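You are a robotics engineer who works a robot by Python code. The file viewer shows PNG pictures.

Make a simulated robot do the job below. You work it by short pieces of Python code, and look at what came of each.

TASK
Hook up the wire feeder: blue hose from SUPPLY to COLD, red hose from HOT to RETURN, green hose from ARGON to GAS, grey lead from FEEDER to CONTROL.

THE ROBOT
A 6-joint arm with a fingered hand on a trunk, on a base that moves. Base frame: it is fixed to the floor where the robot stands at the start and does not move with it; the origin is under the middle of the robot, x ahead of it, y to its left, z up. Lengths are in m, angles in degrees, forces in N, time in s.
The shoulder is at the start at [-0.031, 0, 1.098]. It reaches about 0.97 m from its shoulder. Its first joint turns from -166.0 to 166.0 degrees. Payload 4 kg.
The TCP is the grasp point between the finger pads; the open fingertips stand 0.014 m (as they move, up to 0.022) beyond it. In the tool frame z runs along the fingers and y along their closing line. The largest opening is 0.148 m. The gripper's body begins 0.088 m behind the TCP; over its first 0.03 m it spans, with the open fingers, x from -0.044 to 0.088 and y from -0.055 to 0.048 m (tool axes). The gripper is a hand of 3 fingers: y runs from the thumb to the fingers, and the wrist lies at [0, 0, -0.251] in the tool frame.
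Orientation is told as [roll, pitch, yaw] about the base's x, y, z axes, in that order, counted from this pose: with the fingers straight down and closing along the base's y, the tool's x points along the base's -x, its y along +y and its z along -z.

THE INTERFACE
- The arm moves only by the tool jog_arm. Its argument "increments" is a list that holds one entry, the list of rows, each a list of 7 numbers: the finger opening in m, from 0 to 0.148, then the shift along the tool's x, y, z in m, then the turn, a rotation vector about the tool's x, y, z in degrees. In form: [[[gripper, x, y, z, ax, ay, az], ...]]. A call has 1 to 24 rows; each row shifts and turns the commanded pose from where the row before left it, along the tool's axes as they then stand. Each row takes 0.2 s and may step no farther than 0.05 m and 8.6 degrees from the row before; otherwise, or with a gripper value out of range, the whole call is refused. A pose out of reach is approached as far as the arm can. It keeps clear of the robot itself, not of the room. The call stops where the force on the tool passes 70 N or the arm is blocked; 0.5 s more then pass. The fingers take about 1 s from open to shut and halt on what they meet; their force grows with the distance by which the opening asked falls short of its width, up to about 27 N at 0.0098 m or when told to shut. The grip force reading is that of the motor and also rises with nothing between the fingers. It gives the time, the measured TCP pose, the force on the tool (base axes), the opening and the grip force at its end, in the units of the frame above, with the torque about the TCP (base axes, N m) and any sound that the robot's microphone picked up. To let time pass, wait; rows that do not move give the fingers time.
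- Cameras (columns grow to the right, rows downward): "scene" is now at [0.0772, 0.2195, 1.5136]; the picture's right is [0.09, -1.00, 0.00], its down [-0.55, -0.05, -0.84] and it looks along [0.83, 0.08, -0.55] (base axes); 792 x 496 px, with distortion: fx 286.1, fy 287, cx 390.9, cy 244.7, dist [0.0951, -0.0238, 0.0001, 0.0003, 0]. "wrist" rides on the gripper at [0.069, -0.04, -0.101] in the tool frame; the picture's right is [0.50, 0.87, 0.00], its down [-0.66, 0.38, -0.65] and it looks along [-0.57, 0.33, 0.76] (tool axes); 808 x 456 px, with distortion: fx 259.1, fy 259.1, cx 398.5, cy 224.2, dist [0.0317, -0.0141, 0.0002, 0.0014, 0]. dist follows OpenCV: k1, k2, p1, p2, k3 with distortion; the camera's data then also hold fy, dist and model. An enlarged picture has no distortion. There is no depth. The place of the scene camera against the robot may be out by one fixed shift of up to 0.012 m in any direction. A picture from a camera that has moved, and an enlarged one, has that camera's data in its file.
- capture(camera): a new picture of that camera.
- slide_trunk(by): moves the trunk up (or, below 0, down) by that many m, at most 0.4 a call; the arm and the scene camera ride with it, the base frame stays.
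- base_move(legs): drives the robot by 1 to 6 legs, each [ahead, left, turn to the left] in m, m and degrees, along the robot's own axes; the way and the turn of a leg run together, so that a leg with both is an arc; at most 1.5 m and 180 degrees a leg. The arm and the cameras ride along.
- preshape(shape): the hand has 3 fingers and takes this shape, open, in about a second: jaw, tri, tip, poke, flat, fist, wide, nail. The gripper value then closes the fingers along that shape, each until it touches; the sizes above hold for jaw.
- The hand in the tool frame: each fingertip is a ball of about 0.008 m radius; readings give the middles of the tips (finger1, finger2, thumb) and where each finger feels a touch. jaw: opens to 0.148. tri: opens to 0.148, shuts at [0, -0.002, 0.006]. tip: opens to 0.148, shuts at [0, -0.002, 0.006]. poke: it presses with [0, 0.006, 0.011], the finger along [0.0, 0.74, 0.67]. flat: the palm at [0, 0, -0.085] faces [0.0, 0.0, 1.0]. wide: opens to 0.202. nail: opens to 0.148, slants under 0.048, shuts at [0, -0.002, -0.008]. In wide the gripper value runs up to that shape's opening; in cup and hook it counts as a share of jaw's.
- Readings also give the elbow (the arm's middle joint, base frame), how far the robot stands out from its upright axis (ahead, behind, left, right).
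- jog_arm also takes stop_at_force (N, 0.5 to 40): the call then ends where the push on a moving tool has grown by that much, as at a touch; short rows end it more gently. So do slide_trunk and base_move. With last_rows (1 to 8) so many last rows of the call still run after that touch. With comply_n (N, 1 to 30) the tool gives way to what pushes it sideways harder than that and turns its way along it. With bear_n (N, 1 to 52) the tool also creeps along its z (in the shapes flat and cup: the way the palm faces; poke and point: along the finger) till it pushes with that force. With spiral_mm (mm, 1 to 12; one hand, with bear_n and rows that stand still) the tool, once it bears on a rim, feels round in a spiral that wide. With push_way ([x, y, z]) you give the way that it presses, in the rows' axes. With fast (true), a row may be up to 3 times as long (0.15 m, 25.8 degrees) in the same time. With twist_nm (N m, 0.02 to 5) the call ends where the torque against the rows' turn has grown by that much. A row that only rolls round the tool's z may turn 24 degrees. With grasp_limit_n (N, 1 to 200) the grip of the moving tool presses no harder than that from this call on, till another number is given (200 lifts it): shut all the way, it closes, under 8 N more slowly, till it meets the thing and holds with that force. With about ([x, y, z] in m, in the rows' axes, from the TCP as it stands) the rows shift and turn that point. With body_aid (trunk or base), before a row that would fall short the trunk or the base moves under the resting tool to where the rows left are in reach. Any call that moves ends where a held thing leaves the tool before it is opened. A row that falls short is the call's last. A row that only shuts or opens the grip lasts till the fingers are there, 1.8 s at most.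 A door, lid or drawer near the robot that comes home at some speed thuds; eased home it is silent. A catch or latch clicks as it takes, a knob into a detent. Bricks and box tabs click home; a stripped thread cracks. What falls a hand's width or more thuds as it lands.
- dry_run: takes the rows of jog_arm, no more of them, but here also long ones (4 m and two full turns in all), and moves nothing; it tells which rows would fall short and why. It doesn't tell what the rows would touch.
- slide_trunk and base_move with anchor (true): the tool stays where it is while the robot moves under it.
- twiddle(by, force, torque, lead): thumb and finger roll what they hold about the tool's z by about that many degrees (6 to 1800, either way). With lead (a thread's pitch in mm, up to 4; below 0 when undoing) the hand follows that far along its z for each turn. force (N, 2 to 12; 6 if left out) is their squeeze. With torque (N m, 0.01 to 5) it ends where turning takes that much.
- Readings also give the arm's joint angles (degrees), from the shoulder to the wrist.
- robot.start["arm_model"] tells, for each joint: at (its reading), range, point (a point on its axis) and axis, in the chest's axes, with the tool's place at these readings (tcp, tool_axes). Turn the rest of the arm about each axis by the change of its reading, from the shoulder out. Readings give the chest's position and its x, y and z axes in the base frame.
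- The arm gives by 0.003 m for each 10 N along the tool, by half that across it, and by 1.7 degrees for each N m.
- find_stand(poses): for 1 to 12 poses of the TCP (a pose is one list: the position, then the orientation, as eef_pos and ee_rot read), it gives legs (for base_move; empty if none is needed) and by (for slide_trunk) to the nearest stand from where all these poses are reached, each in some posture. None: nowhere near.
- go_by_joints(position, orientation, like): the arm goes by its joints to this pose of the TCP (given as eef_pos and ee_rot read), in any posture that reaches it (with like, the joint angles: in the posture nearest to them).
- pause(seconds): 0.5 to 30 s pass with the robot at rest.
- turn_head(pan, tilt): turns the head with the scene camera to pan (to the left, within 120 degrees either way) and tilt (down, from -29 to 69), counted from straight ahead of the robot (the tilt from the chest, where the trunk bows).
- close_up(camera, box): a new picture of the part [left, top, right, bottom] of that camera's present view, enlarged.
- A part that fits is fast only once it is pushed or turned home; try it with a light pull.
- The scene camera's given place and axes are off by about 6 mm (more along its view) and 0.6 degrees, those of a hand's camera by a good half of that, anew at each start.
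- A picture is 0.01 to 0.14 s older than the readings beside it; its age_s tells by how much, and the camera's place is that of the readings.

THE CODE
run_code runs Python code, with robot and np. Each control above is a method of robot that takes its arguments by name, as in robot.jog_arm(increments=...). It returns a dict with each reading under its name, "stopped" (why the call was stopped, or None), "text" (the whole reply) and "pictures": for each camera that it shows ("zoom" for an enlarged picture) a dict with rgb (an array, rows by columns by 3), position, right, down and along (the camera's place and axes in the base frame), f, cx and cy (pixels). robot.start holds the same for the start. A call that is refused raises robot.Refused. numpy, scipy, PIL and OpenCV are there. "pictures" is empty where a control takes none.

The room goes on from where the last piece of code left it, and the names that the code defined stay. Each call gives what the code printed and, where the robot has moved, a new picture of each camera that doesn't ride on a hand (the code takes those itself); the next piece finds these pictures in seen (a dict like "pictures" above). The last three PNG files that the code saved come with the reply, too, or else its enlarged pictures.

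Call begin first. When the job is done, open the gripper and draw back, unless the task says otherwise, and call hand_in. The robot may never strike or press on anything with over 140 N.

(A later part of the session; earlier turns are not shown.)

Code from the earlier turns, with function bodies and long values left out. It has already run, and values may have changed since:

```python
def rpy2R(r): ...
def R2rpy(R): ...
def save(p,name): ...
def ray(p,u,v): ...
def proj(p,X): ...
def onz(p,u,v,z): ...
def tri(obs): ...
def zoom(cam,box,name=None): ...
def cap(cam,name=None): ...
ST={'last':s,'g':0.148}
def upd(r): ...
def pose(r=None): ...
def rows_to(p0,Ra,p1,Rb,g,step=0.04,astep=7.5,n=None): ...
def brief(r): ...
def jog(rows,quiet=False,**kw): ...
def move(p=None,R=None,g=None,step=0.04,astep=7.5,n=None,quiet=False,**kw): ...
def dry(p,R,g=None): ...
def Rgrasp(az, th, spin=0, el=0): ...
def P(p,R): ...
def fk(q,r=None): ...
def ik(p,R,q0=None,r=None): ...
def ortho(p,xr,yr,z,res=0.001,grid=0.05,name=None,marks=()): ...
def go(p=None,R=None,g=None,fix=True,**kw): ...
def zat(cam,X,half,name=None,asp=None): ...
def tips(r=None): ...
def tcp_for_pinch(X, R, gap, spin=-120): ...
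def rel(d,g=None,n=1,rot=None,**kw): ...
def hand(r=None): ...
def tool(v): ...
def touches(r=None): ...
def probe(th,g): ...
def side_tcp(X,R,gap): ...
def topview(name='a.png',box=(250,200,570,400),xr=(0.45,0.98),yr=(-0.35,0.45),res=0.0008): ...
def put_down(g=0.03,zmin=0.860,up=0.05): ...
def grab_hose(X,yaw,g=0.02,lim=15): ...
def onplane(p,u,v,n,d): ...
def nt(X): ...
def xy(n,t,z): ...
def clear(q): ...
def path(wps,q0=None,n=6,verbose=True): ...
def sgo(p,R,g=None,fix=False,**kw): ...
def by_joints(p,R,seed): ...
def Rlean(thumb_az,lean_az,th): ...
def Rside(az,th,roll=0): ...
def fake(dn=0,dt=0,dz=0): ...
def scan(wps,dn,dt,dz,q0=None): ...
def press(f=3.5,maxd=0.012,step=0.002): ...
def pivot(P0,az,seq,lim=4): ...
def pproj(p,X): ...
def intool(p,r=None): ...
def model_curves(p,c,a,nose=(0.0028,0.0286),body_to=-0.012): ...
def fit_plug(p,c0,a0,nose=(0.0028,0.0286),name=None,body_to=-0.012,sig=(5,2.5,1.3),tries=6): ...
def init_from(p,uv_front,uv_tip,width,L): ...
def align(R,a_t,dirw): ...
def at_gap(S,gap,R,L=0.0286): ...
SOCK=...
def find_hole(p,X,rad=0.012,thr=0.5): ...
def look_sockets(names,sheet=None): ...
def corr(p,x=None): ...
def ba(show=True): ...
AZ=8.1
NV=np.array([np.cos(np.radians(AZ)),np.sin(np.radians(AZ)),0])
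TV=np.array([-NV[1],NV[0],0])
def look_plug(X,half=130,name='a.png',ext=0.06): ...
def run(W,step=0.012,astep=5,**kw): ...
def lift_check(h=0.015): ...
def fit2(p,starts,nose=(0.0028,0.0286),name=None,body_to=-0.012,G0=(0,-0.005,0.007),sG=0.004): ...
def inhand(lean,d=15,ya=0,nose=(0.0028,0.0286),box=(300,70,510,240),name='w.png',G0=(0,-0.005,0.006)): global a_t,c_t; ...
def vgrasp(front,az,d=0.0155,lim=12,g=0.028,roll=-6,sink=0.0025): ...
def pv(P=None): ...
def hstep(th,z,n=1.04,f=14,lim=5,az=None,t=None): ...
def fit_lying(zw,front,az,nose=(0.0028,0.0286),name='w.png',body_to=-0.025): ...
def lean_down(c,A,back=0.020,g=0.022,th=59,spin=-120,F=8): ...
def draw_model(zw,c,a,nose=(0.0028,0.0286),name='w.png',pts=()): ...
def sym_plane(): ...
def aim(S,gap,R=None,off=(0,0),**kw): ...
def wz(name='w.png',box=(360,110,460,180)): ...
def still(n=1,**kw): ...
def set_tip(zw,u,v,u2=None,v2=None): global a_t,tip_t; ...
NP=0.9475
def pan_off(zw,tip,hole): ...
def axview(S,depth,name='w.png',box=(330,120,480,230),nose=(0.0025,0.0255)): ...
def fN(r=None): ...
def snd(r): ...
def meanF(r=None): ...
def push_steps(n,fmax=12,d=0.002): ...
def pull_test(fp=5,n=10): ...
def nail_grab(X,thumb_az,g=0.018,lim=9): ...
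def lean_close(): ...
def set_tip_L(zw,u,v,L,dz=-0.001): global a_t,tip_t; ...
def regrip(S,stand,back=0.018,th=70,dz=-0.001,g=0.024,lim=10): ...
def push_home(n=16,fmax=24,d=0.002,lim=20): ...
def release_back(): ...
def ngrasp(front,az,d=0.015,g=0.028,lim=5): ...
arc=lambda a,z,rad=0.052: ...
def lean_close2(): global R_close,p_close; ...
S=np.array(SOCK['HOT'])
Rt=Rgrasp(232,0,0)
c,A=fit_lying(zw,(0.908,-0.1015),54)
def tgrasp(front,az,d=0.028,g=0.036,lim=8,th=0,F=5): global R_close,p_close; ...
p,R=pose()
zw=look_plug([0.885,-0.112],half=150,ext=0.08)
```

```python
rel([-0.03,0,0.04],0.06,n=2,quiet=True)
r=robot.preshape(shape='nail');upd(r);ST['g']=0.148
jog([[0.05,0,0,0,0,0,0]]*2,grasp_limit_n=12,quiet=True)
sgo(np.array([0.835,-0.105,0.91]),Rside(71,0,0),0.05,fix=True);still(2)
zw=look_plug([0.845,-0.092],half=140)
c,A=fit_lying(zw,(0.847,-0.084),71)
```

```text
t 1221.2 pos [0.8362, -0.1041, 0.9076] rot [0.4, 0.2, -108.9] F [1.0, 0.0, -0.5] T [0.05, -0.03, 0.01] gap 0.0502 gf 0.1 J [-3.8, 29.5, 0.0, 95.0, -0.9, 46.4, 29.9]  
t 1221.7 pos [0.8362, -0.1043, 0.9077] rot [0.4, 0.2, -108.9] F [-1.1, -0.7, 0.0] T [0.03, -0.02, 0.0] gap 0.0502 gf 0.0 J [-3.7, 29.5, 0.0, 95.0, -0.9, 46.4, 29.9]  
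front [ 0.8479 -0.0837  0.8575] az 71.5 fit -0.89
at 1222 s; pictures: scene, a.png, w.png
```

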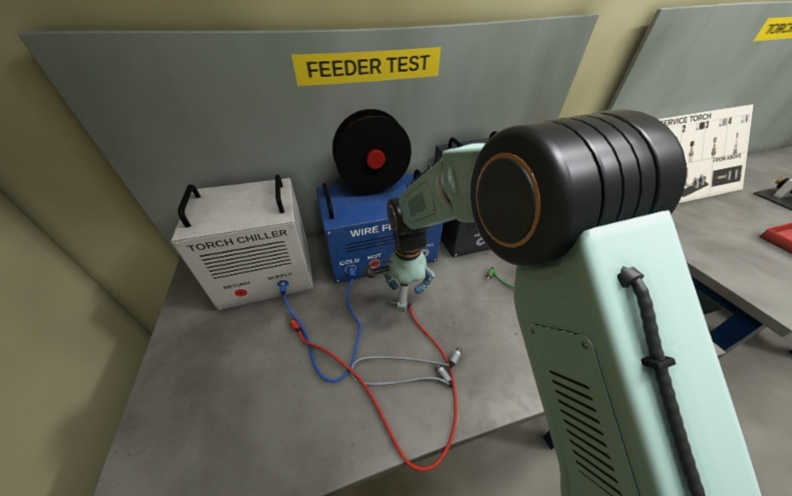

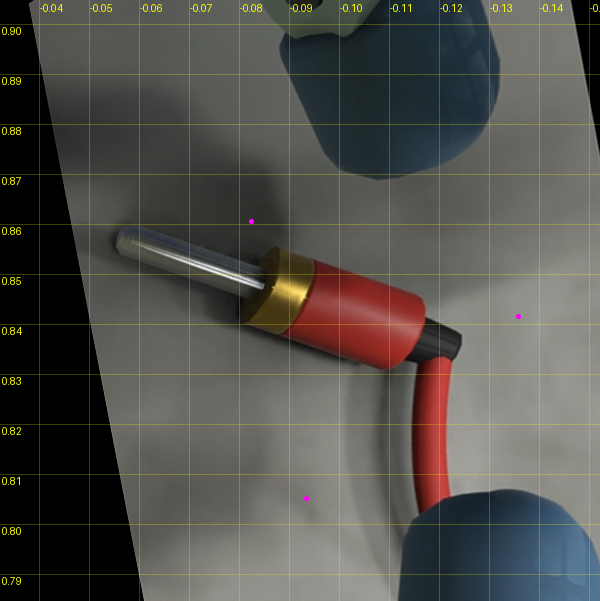

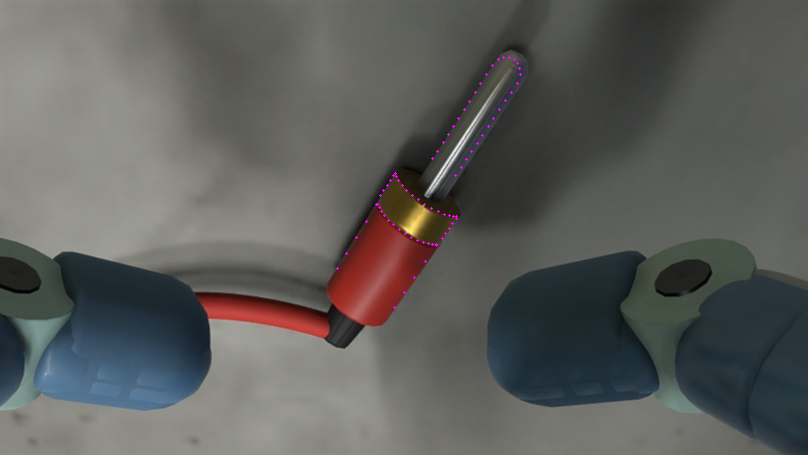

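```python
ngrasp(c[:2],A)
still(1,grasp_limit_n=7,quiet=True)
p,R=pose();a0=np.array([np.cos(np.radians(A)),np.sin(np.radians(A)),0])
J_t=R_=None
Jw=c-0.039*a0;Jw[2]=p[2]
J_t=R.T@(Jw-p)
def about_joint(Jw,az): 
    R=Rside(az,0,0);return (np.array(Jw)-R@J_t,R)
run([about_joint(Jw,az) for az in (45,20,-5,-20)],step=0.01,astep=6);hand()
cap('wrist','w1.png');r=robot.pause(seconds=6);upd(r)
run([about_joint(Jw+TV*0.01,2)],step=0.01,astep=6);hand()
cap('wrist','w.png')
```

```text
t 1223.1 pos [0.849, -0.1001, 0.8719] rot [0.3, 0.1, -108.4] F [0.1, 0.4, -0.2] T [0.02, -0.01, 0.0] gap 0.0287 gf 0.0 J [-3.8, 34.6, 0.0, 92.4, -1.0, 43.9, 29.6]  
t 1225.5 pos [0.8473, -0.1006, 0.8504] rot [-0.2, 0.0, -108.3] F [0.4, 0.7, 1.2] T [0.03, -0.03, 0.0] gap 0.028 gf 0.2 J [-3.7, 36.9, 0.0, 92.2, -0.8, 42.2, 29.3] STOP: stopped in row 10: the force on the tool changed by as much as was asked; the commanded pose now lies on the row's line, as far along as the tool got
[[ 0.8632 -0.086   0.8577]
 [ 0.8524 -0.1218  0.8583]
 [ 0.8256 -0.0935  0.8593]]
t 1227.4 pos [0.8475, -0.1012, 0.8486] rot [-0.2, -0.1, -108.3] F [0.7, -0.9, 2.8] T [-0.01, 0.02, -0.01] gap 0.0217 gf 4.9 J [-3.7, 37.0, 0.0, 92.3, -0.8, 42.1, 29.3]  
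tips [[0.0139, 0.0082, -0.0101], [-0.0149, 0.0095, -0.0081], [0.0, -0.0187, -0.0089]] touch ['touch: [[0.0126, 0.0019, -0.009], [-0.0131, 0.0061, -0.0071], [-0.0004, -0.0149, -0.006]]']
[[ 0.8597 -0.0906  0.8586]
 [ 0.8519 -0.1183  0.8567]
 [ 0.8298 -0.0953  0.8576]]
t 1228.5 pos [0.8471, -0.1015, 0.8657] rot [-0.2, 0.0, -108.3] F [-0.3, -1.1, 0.0] T [0.03, 0.0, 0.0] gap 0.0207 gf 3.3 J [-3.7, 35.3, 0.0, 92.3, -0.7, 43.7, 29.3]  
tips [[0.015, 0.0081, -0.0083], [-0.0143, 0.0089, -0.0081], [0.0002, -0.0194, -0.0079]] touch ['touch: [[0.0142, 0.0019, -0.008], [-0.012, 0.0033, -0.0084], [-0.0006, -0.0126, -0.0083]]']
t 1234.3 pos [0.8555, -0.1345, 0.864] rot [0.0, -0.2, 159.9] F [-0.1, 0.0, -0.3] T [0.02, 0.0, 0.0] gap 0.0211 gf 4.7 J [-0.2, 35.5, 0.0, 91.8, 0.2, 43.8, 116.6]  
tips [[0.0156, 0.0079, -0.0083], [-0.0155, 0.0092, -0.0086], [0.0003, -0.0188, -0.0096]] touch ['touch: [[0.0141, 0.0024, -0.0088], [-0.0121, 0.0045, -0.0088], [0.0011, -0.0134, -0.0085]]']
t 1241.6 pos [0.8553, -0.1163, 0.8667] rot [0.1, 0.2, -178.0] F [0.7, 0.1, 0.0] T [0.01, -0.04, 0.02] gap 0.0213 gf 4.8 J [-2.3, 35.5, 0.0, 91.5, -0.6, 43.9, 97.3]  
tips [[0.0156, 0.0079, -0.0083], [-0.0155, 0.0092, -0.0086], [0.0003, -0.0188, -0.0096]] touch ['touch: [[0.014, 0.0017, -0.0096], [-0.0121, 0.004, -0.0086], [0.0007, -0.0134, -0.0086]]']
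at 1243 s; pictures: scene, w1.png, w.png
```

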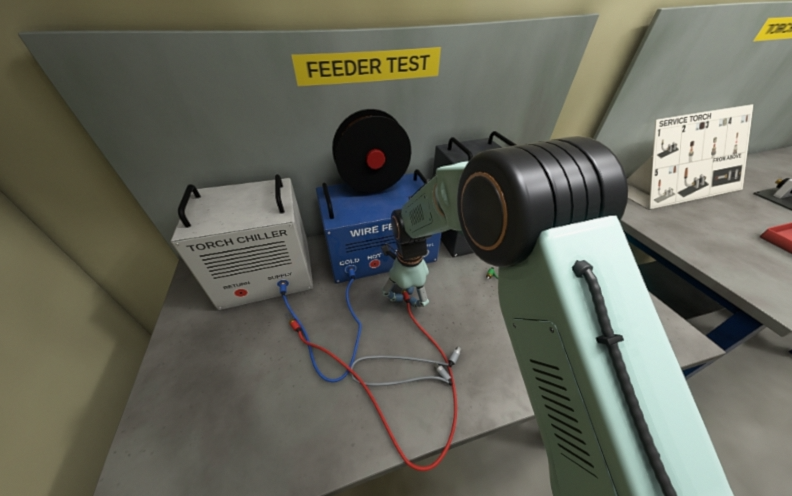

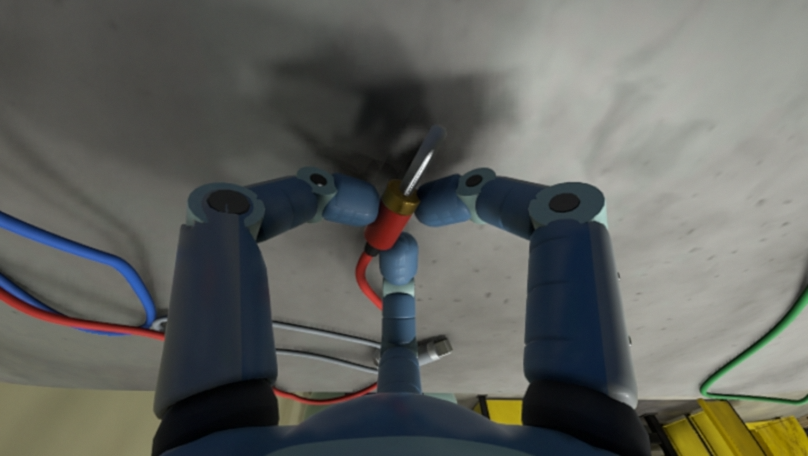

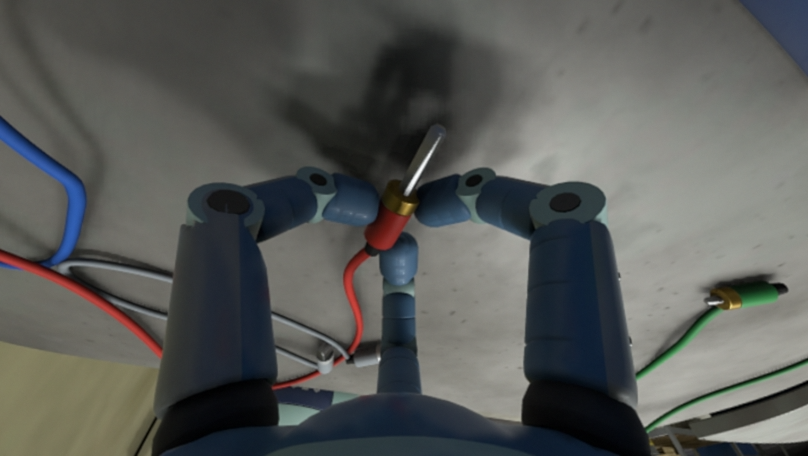

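```python
run([about_joint(Jw+TV*0.01,8)],step=0.01,astep=6)
put_down(0.036,0.845,0.05)
p,R=pose();go(p+[-0.01,0,0.005],R,0.06);still()
zw=look_plug(p[:2],half=160,ext=0.08)
```

```text
t 1244.3 pos [0.8542, -0.1115, 0.8637] rot [0.1, 0.1, -172.0] F [0.7, -0.4, -0.4] T [0.03, 0.02, 0.0] gap 0.0213 gf 4.9 J [-2.6, 35.8, 0.0, 91.2, -0.7, 43.9, 91.8]  
t 1246.0 pos [0.8551, -0.1115, 0.8481] rot [0.0, 0.1, -172.0] F [-0.4, 0.0, 1.5] T [0.0, 0.02, -0.02] gap 0.0215 gf 5.5 J [-2.6, 37.6, 0.0, 91.0, -0.6, 42.4, 91.8] STOP: stopped in row 5: the force on the tool changed by as much as was asked; the commanded pose now lies on the row's line, as far along as the tool got
t 1249.0 pos [0.8555, -0.1112, 0.8999] rot [0.0, 0.1, -172.0] F [-0.5, 0.0, -0.5] T [0.01, -0.01, -0.01] gap 0.036 gf 0.0 J [-2.6, 32.5, 0.0, 90.6, -0.6, 47.7, 91.7]  
t 1251.1 pos [0.8445, -0.1118, 0.9052] rot [0.0, 0.1, -172.0] F [-0.6, 0.1, -0.4] T [0.0, -0.04, -0.01] gap 0.0597 gf 0.0 J [-2.8, 30.7, 0.0, 93.1, -0.7, 47.1, 92.0]  
t 1251.8 pos [0.8447, -0.1118, 0.9052] rot [0.1, 0.1, -172.0] F [0.2, 0.3, -0.5] T [-0.04, 0.02, -0.01] gap 0.0597 gf 0.0 J [-2.8, 30.7, 0.0, 93.1, -0.7, 47.2, 92.0]
at 1254 s; pictures: scene, w.png, a.png
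```

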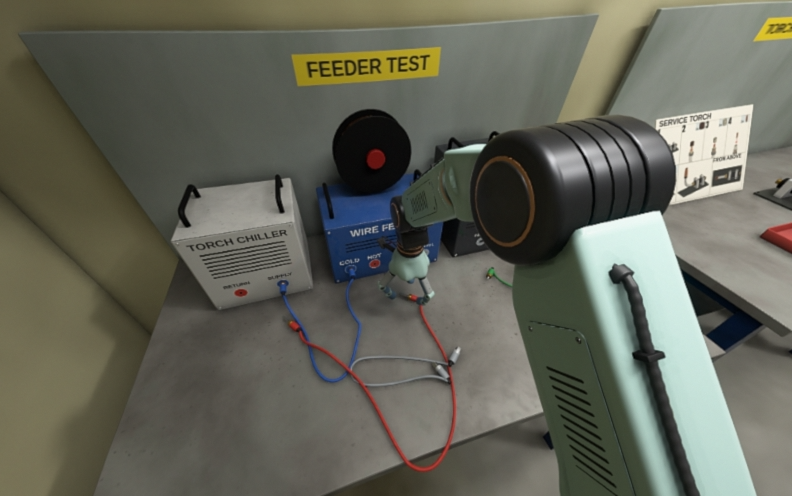

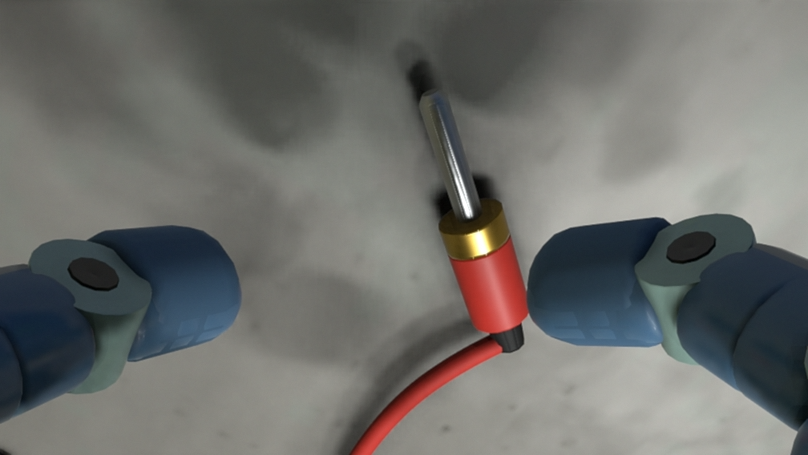

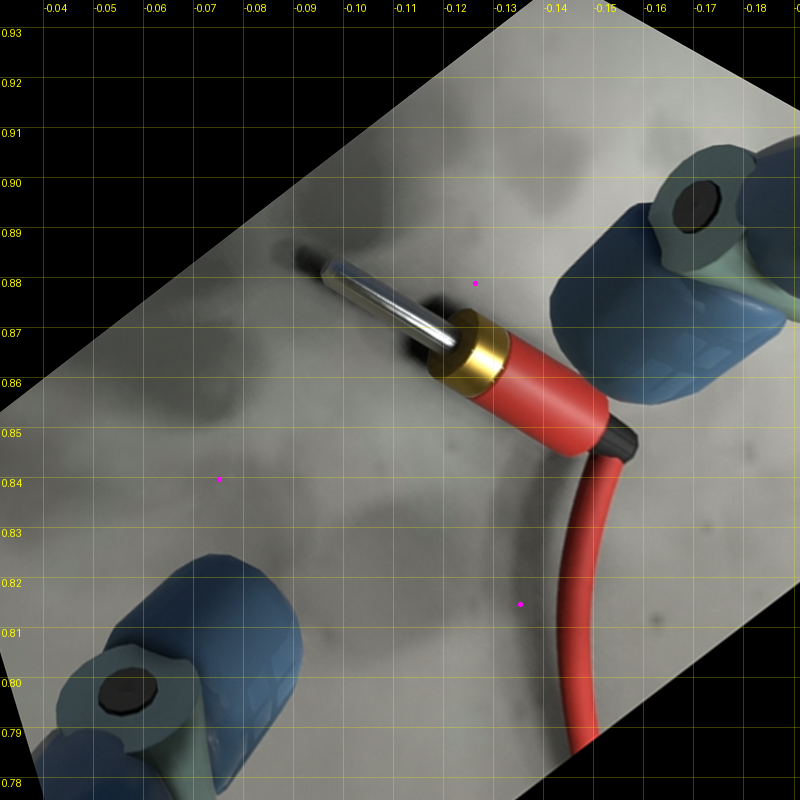

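```python
rel([-0.03,0,0.06],0.06,n=2,quiet=True)
r=robot.preshape(shape='tri');upd(r);ST['g']=0.148
jog([[0.04,0,0,0,0,0,0]]*2,grasp_limit_n=12,quiet=True)
R=Rgrasp(58,56,-120);T=tcp_for_pinch([0.857,-0.137,0.8585],R,0.022)
Ri=Rgrasp(AZ,58,-120);Ti=tcp_for_pinch(np.array(SOCK['HOT'])-NV*0.05,Ri,0.014)
W=[(T+[-0.03,-0.02,0.12],R),(T,R),(T+[0,0,0.015],R),((T+Ti)/2,Rgrasp(30,57,-120)),(Ti,Ri)]
scan(W,0,0,0,q0=[0,20,0,130,-70,-52,90])
by_joints(*W[0],[0,20,0,130,-70,-52,90])
sgo(T+[-0.002,-0.002,0.036],R,0.06,fix=True);still()
zw=look_plug([0.865,-0.125],half=110)
c,A=fit_lying(zw,(0.866,-0.122),58)
```

```text
(0, 0, 0) [[118, -97, -58, 98], [112, -85, -55, 85], [113, -86, -55, 86], [124, -36, -46, 71], [121, 13, -40, 53]] err 0.000 minJ6 40
target q [ 25.  22.   0. 118. -97. -58.  98.] 0.0
clear 0.038
t 1262.1 pos [0.8278, -0.156, 0.9885] rot [36.6, 45.7, -76.1] F [0.5, -0.3, 0.6] T [-0.01, -0.03, -0.02] gap 0.0398 gf 0.2 J [24.9, 21.7, 0.0, 118.4, -96.5, -57.4, 98.2]  
t 1263.2 pos [0.8562, -0.1383, 0.9056] rot [36.4, 45.8, -76.0] F [-0.2, -0.1, -0.2] T [0.0, 0.02, -0.01] gap 0.0594 gf 0.0 J [21.0, 34.5, 0.0, 113.1, -88.6, -55.0, 89.6]  
t 1263.4 pos [0.8562, -0.1385, 0.9058] rot [36.4, 45.8, -76.0] F [0.3, 0.6, 0.6] T [-0.07, 0.01, 0.01] gap 0.0594 gf 0.0 J [21.0, 34.4, 0.0, 113.1, -88.6, -54.9, 89.6]  
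front [ 0.8649 -0.1221  0.8576] az 59.3 fit -1.05
at 1263 s; pictures: scene, a.png, w.png
```

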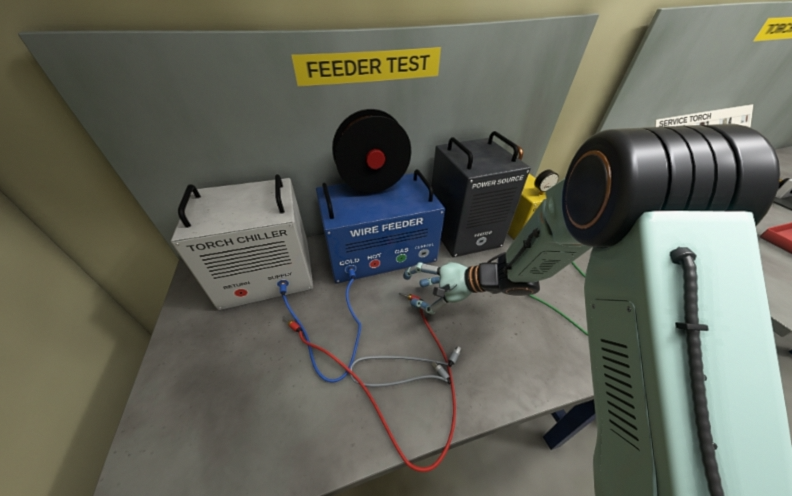

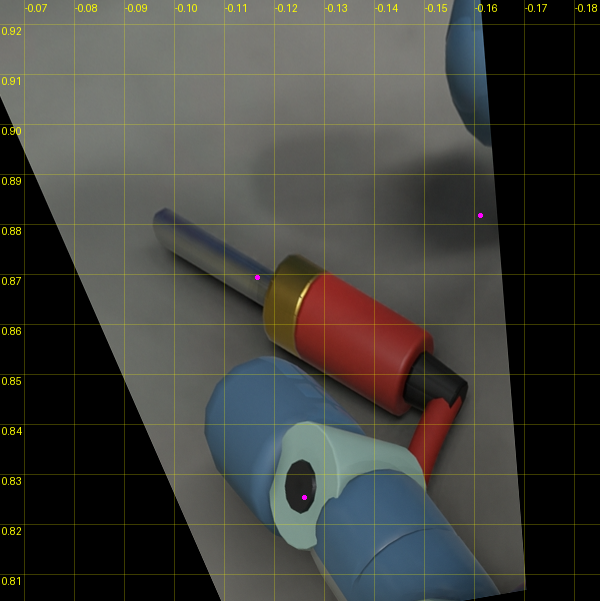

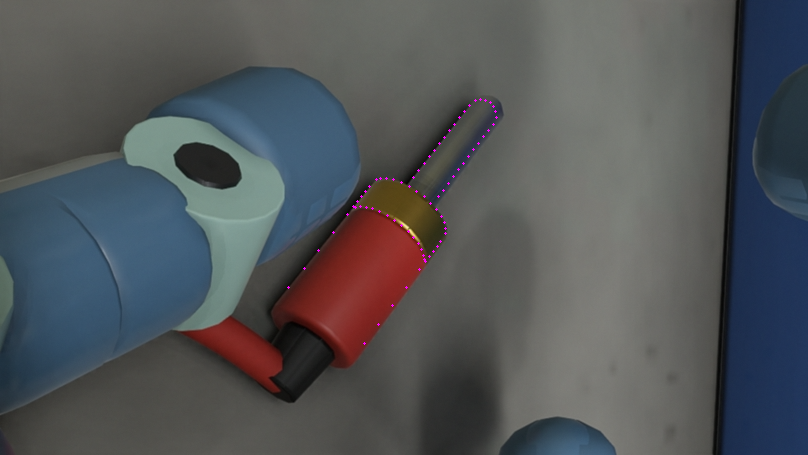

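```python
lean_down(c,A,back=0.018,th=55,F=9)
zw=zoom('wrist',(300,70,510,240),'w.png')
```

```text
t 1265.0 pos [0.8533, -0.139, 0.8902] rot [35.3, 45.1, -75.9] F [-0.7, -0.3, 0.1] T [-0.02, 0.0, 0.01] gap 0.0217 gf 0.2 J [20.7, 36.3, 0.0, 112.4, -89.0, -54.2, 88.5]  
t 1267.2 pos [0.8561, -0.1374, 0.8695] rot [35.8, 45.2, -75.2] F [1.0, -0.9, 1.2] T [-0.02, 0.05, 0.02] gap 0.0226 gf 0.0 J [20.4, 39.2, 0.0, 111.5, -87.5, -54.5, 85.7] STOP: stopped in row 8: the force on the tool changed by as much as was asked; the commanded pose now lies on the row's line, as far along as the tool got
t 1271.3 pos [0.8558, -0.1375, 0.8694] rot [35.9, 45.3, -75.2] F [-1.8, -1.4, 9.9] T [0.09, 0.17, 0.05] gap 0.0209 gf 0.1 J [20.5, 39.4, 0.0, 111.2, -87.7, -54.6, 86.0]  
tips [[0.016, 0.009, 0.0065], [-0.0159, 0.0087, 0.0059], [0.0001, -0.0184, 0.0068]] touch ['touch: [-, [-0.0237, 0.0077, 0.011], [-0.0048, -0.0208, 0.0149]]']
[[ 0.8637 -0.1238  0.8808]
 [ 0.8689 -0.1459  0.8583]
 [ 0.8423 -0.129   0.858 ]]
at 1272 s; pictures: scene, w.png
```

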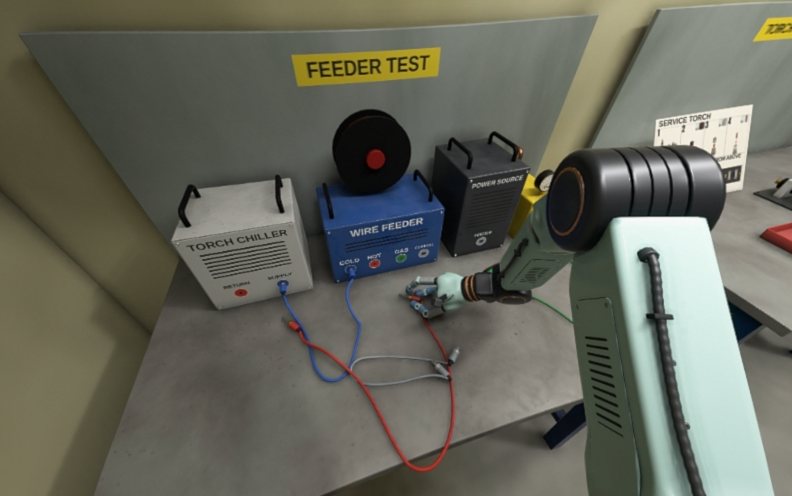

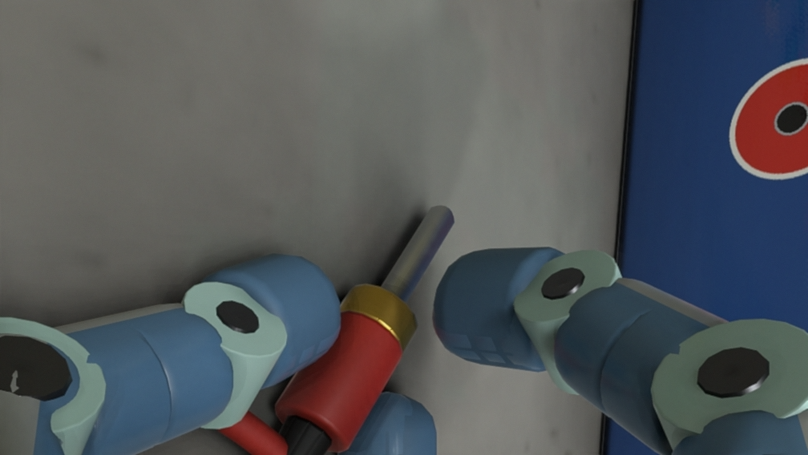

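```python
r=jog([[0.011]+tool([0,0,-0.0008])+[0,0,0]]*3+[[0.011,0,0,0,0,0,0]]*3,grasp_limit_n=8);hand();print(tips())
r=still(2);hand();print(tips())
zw=zoom('wrist',(300,70,510,240),'w.png')
```

```text
t 1273.8 pos [0.8553, -0.1369, 0.8678] rot [35.9, 45.3, -75.0] F [-1.3, 0.9, 7.6] T [0.1, 0.02, 0.03] gap 0.0132 gf 5.9 J [20.4, 39.8, 0.0, 111.1, -87.3, -54.7, 85.5]  
tips [[0.0079, 0.0042, 0.0032], [-0.0128, 0.0107, 0.0062], [-0.0006, -0.0128, 0.005]] touch ['touch: [[0.0049, 0.0028, 0.0113], [-0.0111, 0.0068, 0.0067], [-0.0031, -0.0094, 0.009]]']
[[ 0.8589 -0.1301  0.8733]
 [ 0.8697 -0.1433  0.8596]
 [ 0.8461 -0.1313  0.8592]]
t 1274.4 pos [0.8554, -0.137, 0.8678] rot [35.9, 45.2, -75.0] F [-2.4, 0.6, 7.9] T [0.14, -0.02, -0.01] gap 0.0127 gf 6.4 J [20.4, 39.8, 0.0, 111.1, -87.3, -54.7, 85.5]  
tips [[0.0079, 0.0042, 0.0032], [-0.0128, 0.0107, 0.0062], [-0.0006, -0.0128, 0.005]] touch ['touch: [[0.0047, 0.004, 0.011], [-0.0107, 0.005, 0.0063], [-0.0021, -0.0099, 0.0079]]']
[[ 0.859  -0.1302  0.8733]
 [ 0.8698 -0.1434  0.8596]
 [ 0.8462 -0.1314  0.8592]]
at 1275 s; pictures: scene, w.png
```

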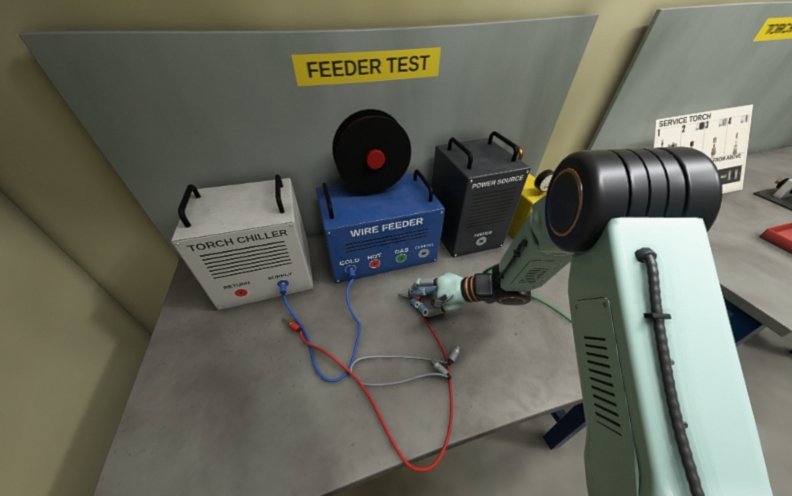

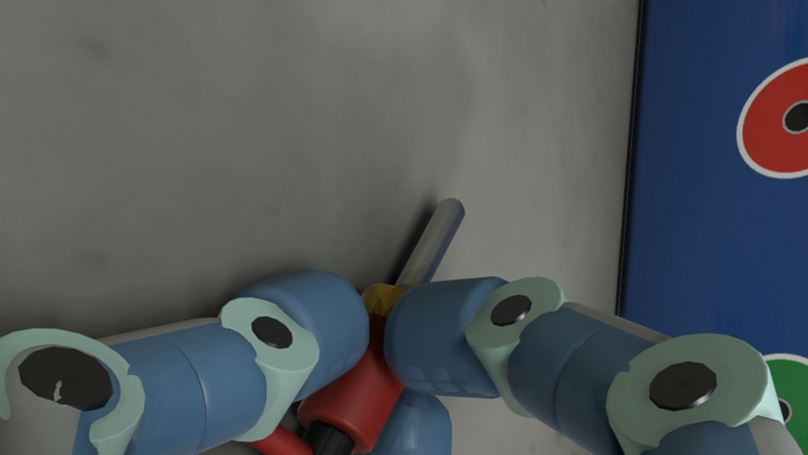

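```python
for k in range(6):
    r=jog([[0.011]+tool([0,0,-0.001])+[0,0,0]]+[[0.011,0,0,0,0,0,0]]*2,quiet=True)
    print(r['ft_force'],r['wrist_torque'],tips()[:,2],r['gripper_force'])
    if r['ft_force'][2]>17: break
hand()
```

```text
[-1.4, 1.1, 9.2] [0.14, 0.0, 0.01] [0.8731 0.8594 0.859 ] 6.3
[-2.6, 1.7, 11.4] [0.14, 0.06, 0.01] [0.8727 0.8598 0.859 ] 7.5
[-1.5, 3.4, 14.5] [0.22, 0.02, 0.03] [0.8723 0.861  0.8587] 7.4
[-4.1, 3.9, 16.6] [0.17, 0.08, 0.01] [0.872  0.8607 0.8584] 7.1
[-4.5, 2.1, 18.5] [0.23, 0.06, 0.01] [0.8736 0.8611 0.8596] 5.1
tips [[0.009, 0.0064, 0.0043], [-0.0115, 0.0128, 0.0053], [0.0, -0.0111, 0.0049]] touch ['touch: [[0.0057, 0.0056, 0.013], [-0.0101, 0.0073, 0.0057], [-0.0036, -0.01, 0.0101]]']
at 1279 s; pictures: scene
```

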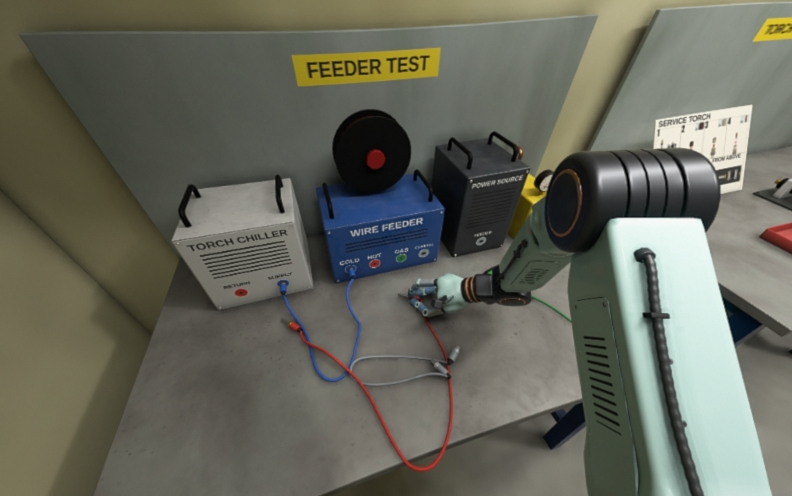

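```python
r=jog([[0.011]+tool([0,0,0.002])+[0,0,0]]*2+[[0.011,0,0,0,0,0,0]],quiet=True);print(r['ft_force'],tips()[:,2])
p_close,R_close=pose();m_close=(tips()[1]+tips()[2])/2
r=jog([[0.0,0,0,0,0,0,0]]*1,grasp_limit_n=5,quiet=True)
r=jog([[0.0]+tool([0,0,0.003])+[0,0,0]]*4);hand()
zw=corr(zoom('wrist',(300,70,510,240),'w.png'))
```

```text
[-2.4, 0.0, 9.3] [0.8728 0.8596 0.8592]
t 1282.3 pos [0.8571, -0.1367, 0.8756] rot [35.8, 45.1, -75.2] F [0.7, -0.3, 0.5] T [0.0, 0.01, 0.0] gap 0.009 gf 3.5 J [20.4, 38.5, 0.0, 111.5, -87.9, -54.4, 86.5]  
tips [[0.006, 0.003, 0.0044], [-0.0132, 0.0108, 0.0079], [0.0005, -0.0134, 0.0063]] touch ['touch: [[0.001, 0.0017, 0.0076], [-0.0106, 0.0057, 0.0074], [-0.003, -0.0076, 0.0078]]']
at 1282 s; pictures: scene, w.png
```

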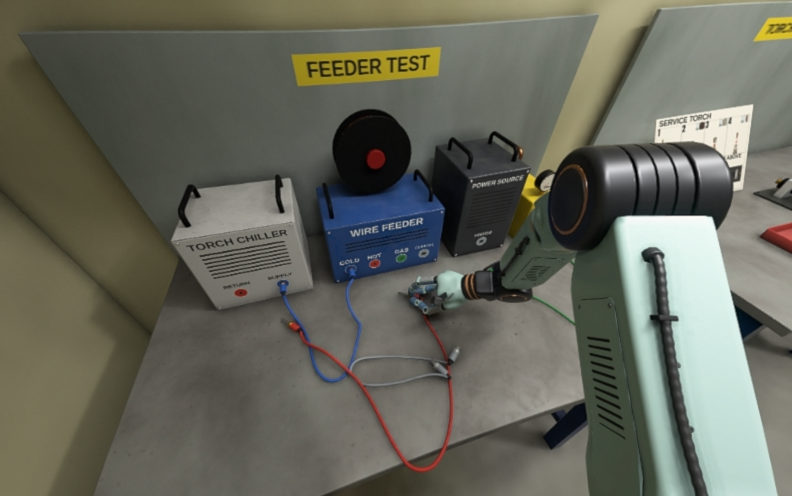

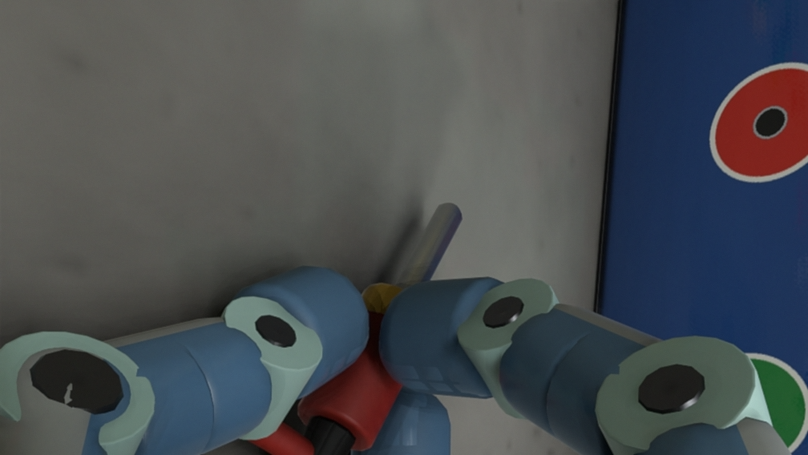

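```python
a0=np.array([np.cos(np.radians(A)),np.sin(np.radians(A)),0]);print('back',(c-m_close)@a0)
a_t=R_close.T@a0;tip_t=R_close.T@(c+0.0297*a0-p_close)
Ri=align(Rgrasp(AZ,55,-120),a_t,NV);Ti=S-NV*0.020-Ri@tip_t
p,R=pose();Tm=Ti-NV*0.01;Tm[2]=p[2]+0.003
run([(Tm,Ri)],step=0.012,astep=6);hand()
zw=corr(zoom('wrist',(300,70,510,240),'w.png'))
```

```text
back 0.014970194477086012
t 1284.6 pos [0.8885, -0.0535, 0.8789] rot [35.4, 45.5, -126.6] F [0.2, 0.7, 0.0] T [0.01, 0.0, 0.03] gap 0.0095 gf 3.2 J [-10.3, 33.6, 0.0, 124.0, 11.8, -41.9, 54.9]  
tips [[0.0069, 0.004, 0.0046], [-0.0132, 0.0108, 0.0079], [0.0005, -0.0134, 0.0063]] touch ['touch: [[0.0014, 0.0014, 0.0084], [-0.011, 0.0055, 0.0072], [-0.0032, -0.0086, 0.0067]]']
at 1285 s; pictures: scene, w.png
```

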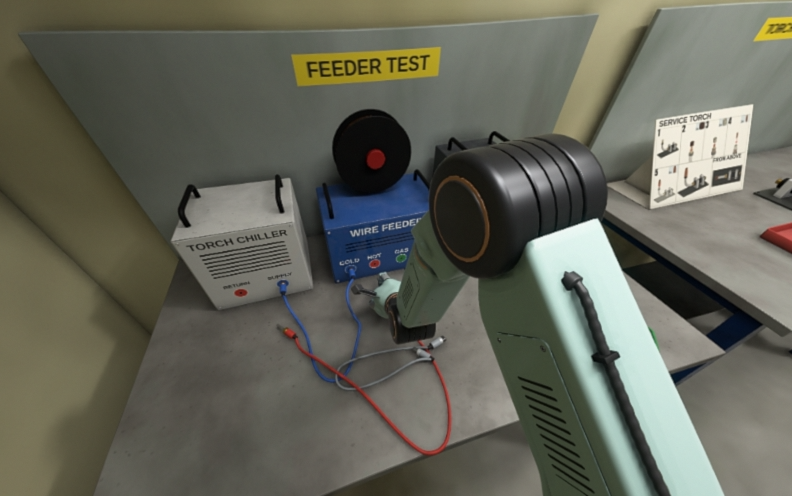

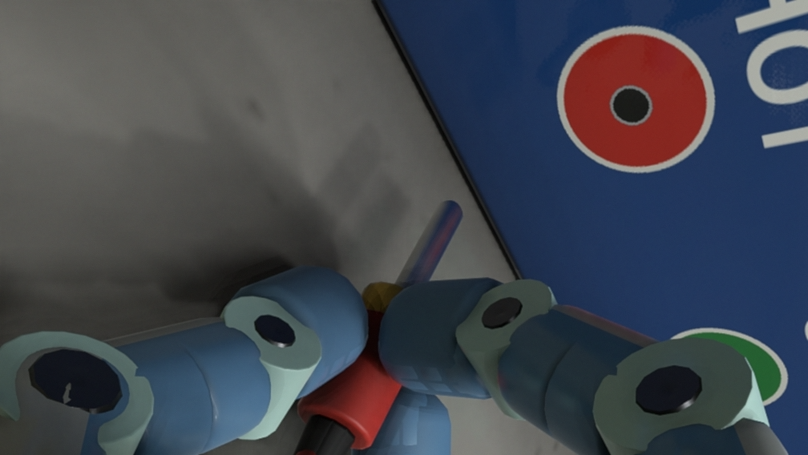

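```python
print('prior tip-S',nt(pose()[0]+pose()[1]@tip_t)-nt(S))
set_tip_L(zw,450,213,0.0452,dz=-0.002)
Sobs=onplane(zw,631,105,NV,NP);print(nt(Sobs)-nt(S))
p,R=pose();Ri=align(R,a_t,NV)
Ti=Sobs-NV*0.007-Ri@tip_t
go(Ti,Ri,step=0.012,astep=3);still();hand()
zw=wz(box=(350,100,480,190))
```

```text
prior tip-S [-0.0292 -0.0018 -0.0302]
tip-S [-0.0287  0.0008 -0.0327] axis [ 0.993   0.1139 -0.0304]
[-0.0005  0.0011 -0.0003]
t 1286.9 pos [0.9087, -0.0445, 0.9076] rot [37.5, 46.6, -131.7] F [1.4, -0.4, -0.6] T [-0.01, -0.04, 0.02] gap 0.009 gf 4.0 J [-14.1, 31.9, 0.0, 120.2, 27.1, -40.0, 47.4]  
t 1287.6 pos [0.9087, -0.0446, 0.908] rot [37.5, 46.7, -131.8] F [1.2, 1.4, -0.5] T [0.03, 0.0, 0.04] gap 0.009 gf 3.7 J [-14.1, 31.8, 0.0, 120.2, 27.1, -40.0, 47.4]  
tips [[0.0074, 0.0025, 0.0027], [-0.0132, 0.0108, 0.0079], [-0.0002, -0.0131, 0.0066]] touch ['touch: [[0.0033, 0.0019, 0.0113], [-0.0111, 0.005, 0.0077], [-0.0029, -0.0088, 0.0077]]']
[427. 254.] [377. 347.] [467. 217.] tip-S [-0.007   0.0012 -0.002 ]
at 1288 s; pictures: scene, w.png
```

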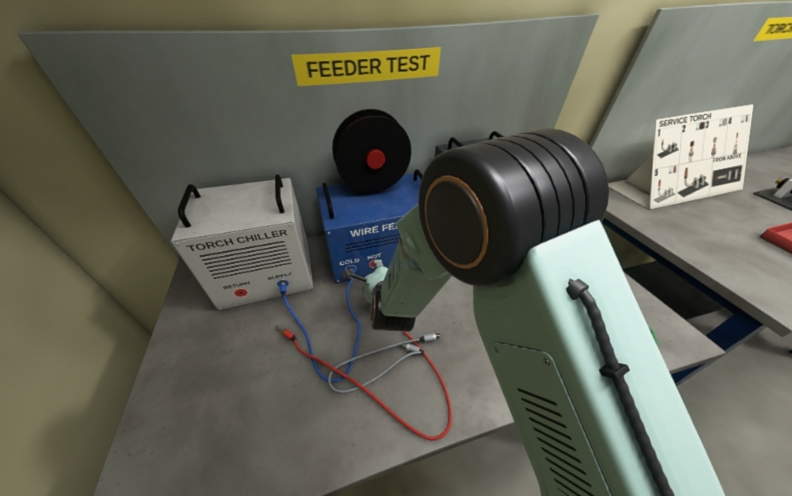

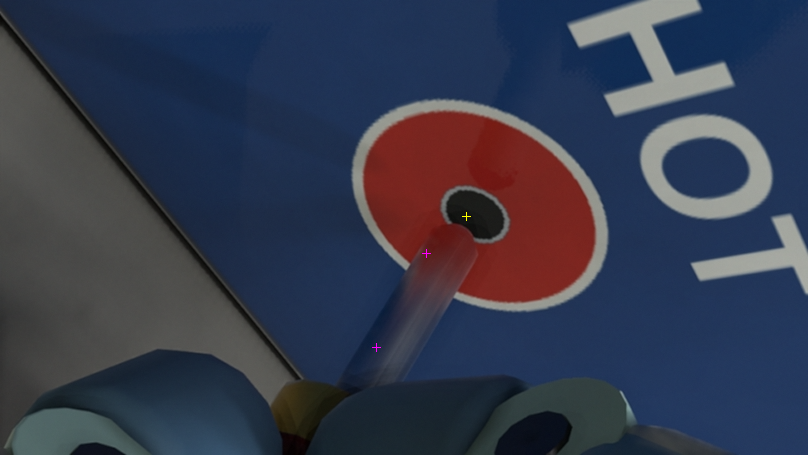

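```python
set_tip_L(zw,453,245,0.0452,dz=-0.002)
gap_=NP-nt(pose()[0]+pose()[1]@tip_t)[0];print(gap_)
d=onplane(zw,475,214,NV,NP)-onplane(zw,453,245,NV,NP-gap_);print(nt(d))
dl=d-NV*(d@NV)
r=jog([[0.0]+tool(dl+NV*0.002)+[0,0,0]],quiet=True)
p_touch=pose()[0]+NV*(gap_-0.002)
r=jog([[0.0]+tool(NV*0.0015)+[0,0,0]]*9,stop_at_force=3.5);still()
print('depth',nt(pose()[0]-p_touch));hand()
zw=wz(box=(350,100,480,190))
```

```text
tip-S [-0.0074  0.0019  0.0026] axis [0.9937 0.0207 0.1099]
0.006900938626001718
[ 0.0069 -0.0015 -0.0008]
t 1290.5 pos [0.9205, -0.041, 0.9079] rot [37.6, 46.7, -131.9] F [-0.8, -0.8, 0.4] T [-0.04, -0.01, 0.0] gap 0.0095 gf 3.1 J [-13.7, 32.8, 0.0, 117.5, 27.5, -38.4, 46.4]  
t 1290.9 pos [0.9205, -0.0409, 0.9077] rot [37.5, 46.6, -131.8] F [-0.3, -1.1, 0.8] T [0.01, 0.01, 0.01] gap 0.0095 gf 2.7 J [-13.7, 32.8, 0.0, 117.5, 27.5, -38.3, 46.4]  
depth [0.0078 0.0014 0.0004]
tips [[0.0071, 0.0033, 0.0045], [-0.0132, 0.0108, 0.0079], [-0.0009, -0.0133, 0.0055]] touch ['touch: [-, [-0.011, 0.0051, 0.0066], [-0.0043, -0.009, 0.0086]]']
[448. 254.] [388. 353.] [434. 311.] tip-S [0.0048 0.0039 0.0022]
at 1291 s; pictures: scene, w.png
```

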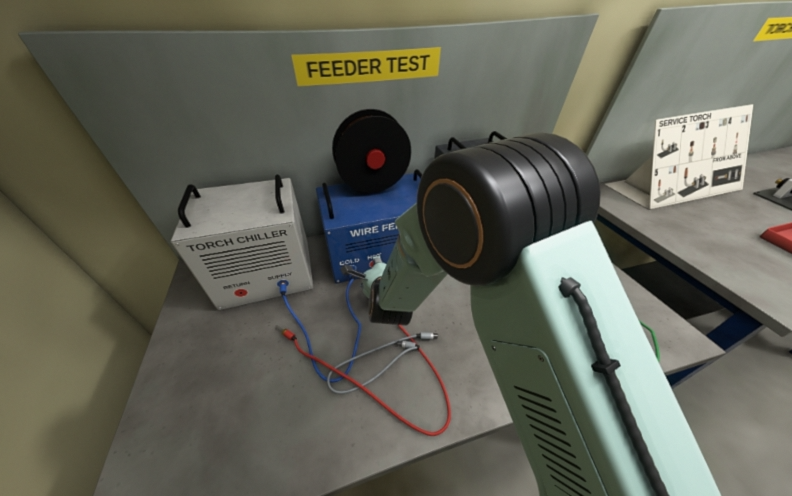

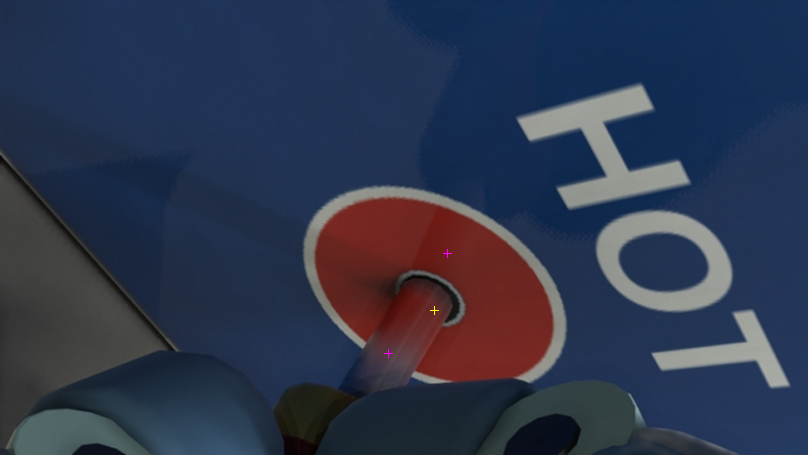

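```python
r=push_steps(6,fmax=4.3,d=0.0025);hand()
m,nrm,T=sym_plane();print('low mid - S',nt(m)-nt(S),'top',nt(T[0])-nt(S))
zw=corr(zoom('wrist',(330,120,480,230),'w.png'))
```

```text
depth [0.0101 0.0014 0.0023] F [-3.1 -0.9  0.8] gap 0.0096 5.2 None []
depth [ 0.011  -0.0006  0.0009] F [-6.8 -0.4  2.7] gap 0.0094 4.6 None []
tips [[0.0055, 0.0022, 0.0035], [-0.0138, 0.01, 0.0071], [0.0002, -0.0122, 0.0067]] touch ['touch: [[0.0008, 0.0042, 0.0114], [-0.0125, 0.0056, 0.0072], [-0.0035, -0.008, 0.0066]]']
low mid - S [-0.0373  0.0009 -0.0001] top [-0.0331  0.0037  0.0121]
at 1293 s; pictures: scene, w.png
```

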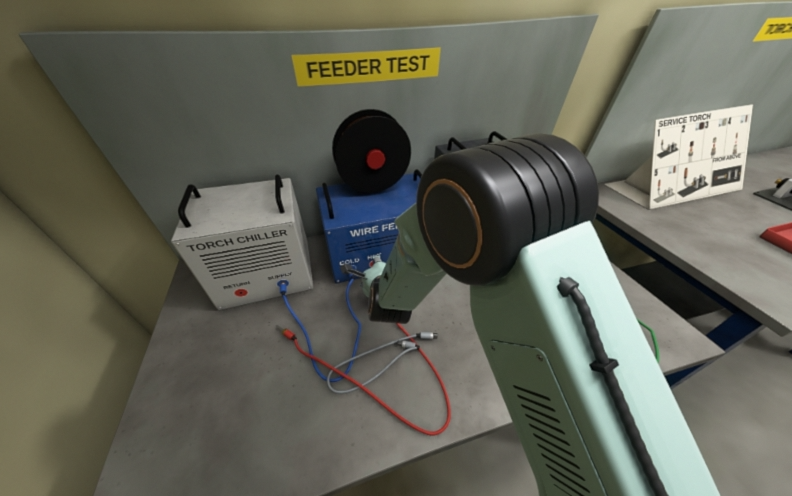

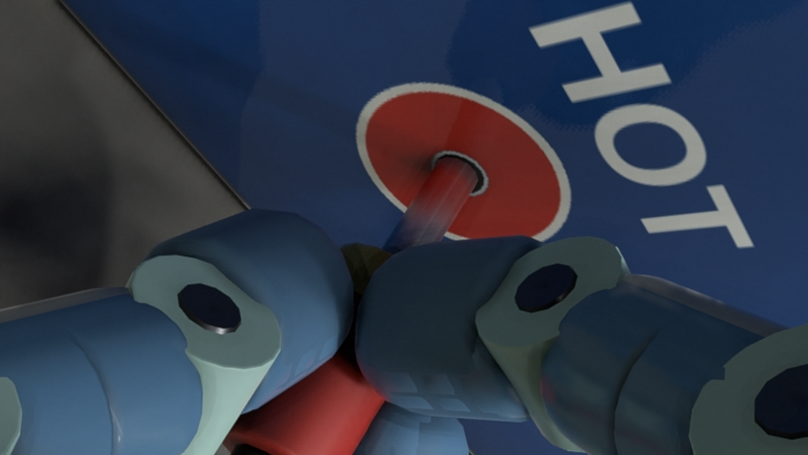

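```python
r=jog([[0.024]+tool(-NV*0.002)+[0,0,0]]+[[0.024,0,0,0,0,0,0]]*2);hand()
zw=corr(zoom('wrist',(330,120,480,230)))
cc,aa,f=fit_plug(zw,S-NV*0.021,NV,(0.0025,0.018),'w.png',-0.028);print(nt(cc)-nt(S),nt(aa),f)
```

```text
t 1294.5 pos [0.926, -0.0417, 0.9084] rot [37.5, 46.6, -131.7] F [0.2, 0.2, 0.4] T [0.0, 0.02, -0.01] gap 0.0257 gf 0.1 J [-13.6, 33.0, 0.0, 116.9, 27.6, -37.9, 46.2]  
tips [[0.0167, 0.0087, 0.0045], [-0.0193, 0.0124, 0.007], [-0.0011, -0.0211, 0.006]] touch ['touch: [-, [-0.0157, 0.0053, 0.0058], -]']
[-0.0225  0.0009 -0.0009] [ 0.9984 -0.0331  0.0448] -0.8257016061717818
at 1295 s; pictures: scene, w.png
```

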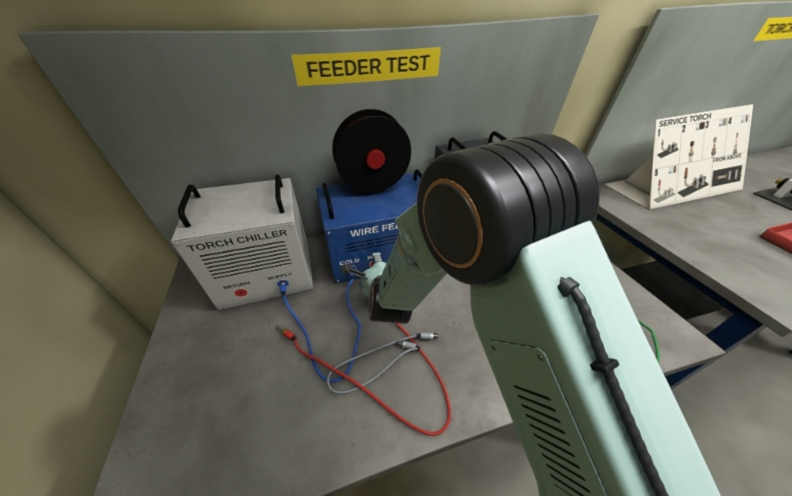

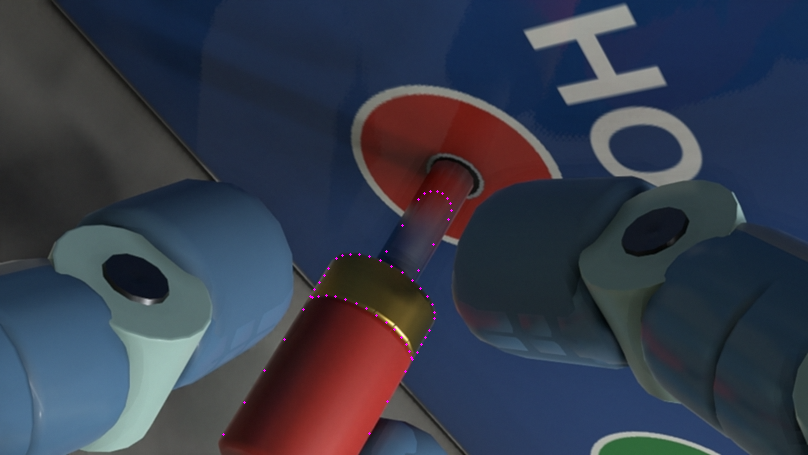

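```python
Sobs=onplane(zw,455,178,NV,NP);print(nt(Sobs)-nt(S))
jog([[0.029,0,0,0,0,0,0]]*2,quiet=True)
regrip(Sobs,0.021,dz=-0.003,g=0.029)
p_touch=pose()[0]-NV*0.009
zw=corr(zoom('wrist',(330,120,480,230),'w.png'))
```

```text
[-0.0005 -0.0003 -0.    ]
t 1297.4 pos [0.9185, -0.0487, 0.898] rot [54.3, 54.5, -112.5] F [0.7, 0.0, 0.2] T [-0.02, 0.05, 0.02] gap 0.0304 gf 0.1 J [-10.5, 39.6, 0.0, 122.2, 10.5, -61.2, 56.5]  
t 1297.9 pos [0.9177, -0.0476, 0.8984] rot [54.3, 54.5, -112.6] F [0.7, 0.6, -0.1] T [0.02, 0.02, -0.02] gap 0.0304 gf 0.1 J [-10.6, 39.6, 0.0, 122.1, 10.7, -61.1, 56.4]  
t 1299.7 pos [0.9178, -0.0475, 0.8985] rot [54.5, 54.6, -112.3] F [0.6, -0.2, 0.4] T [0.03, -0.02, 0.0] gap 0.0133 gf 7.2 J [-10.6, 39.7, 0.0, 122.1, 10.6, -61.2, 56.4]  
tips [[0.0125, 0.0067, 0.0053], [-0.0128, 0.008, 0.0046], [-0.0003, -0.0127, 0.0064]] touch ['touch: [[0.0075, 0.0047, 0.0079], [-0.0073, 0.0043, 0.0035], [0.0005, -0.0079, 0.0055]]']
F [0.1 0.1 0.1]
[array([-0.0358,  0.0002,  0.011 ]), array([-0.0436, -0.0136, -0.0088]), array([-0.0417,  0.0106, -0.009 ])]
at 1300 s; pictures: scene, w.png
```

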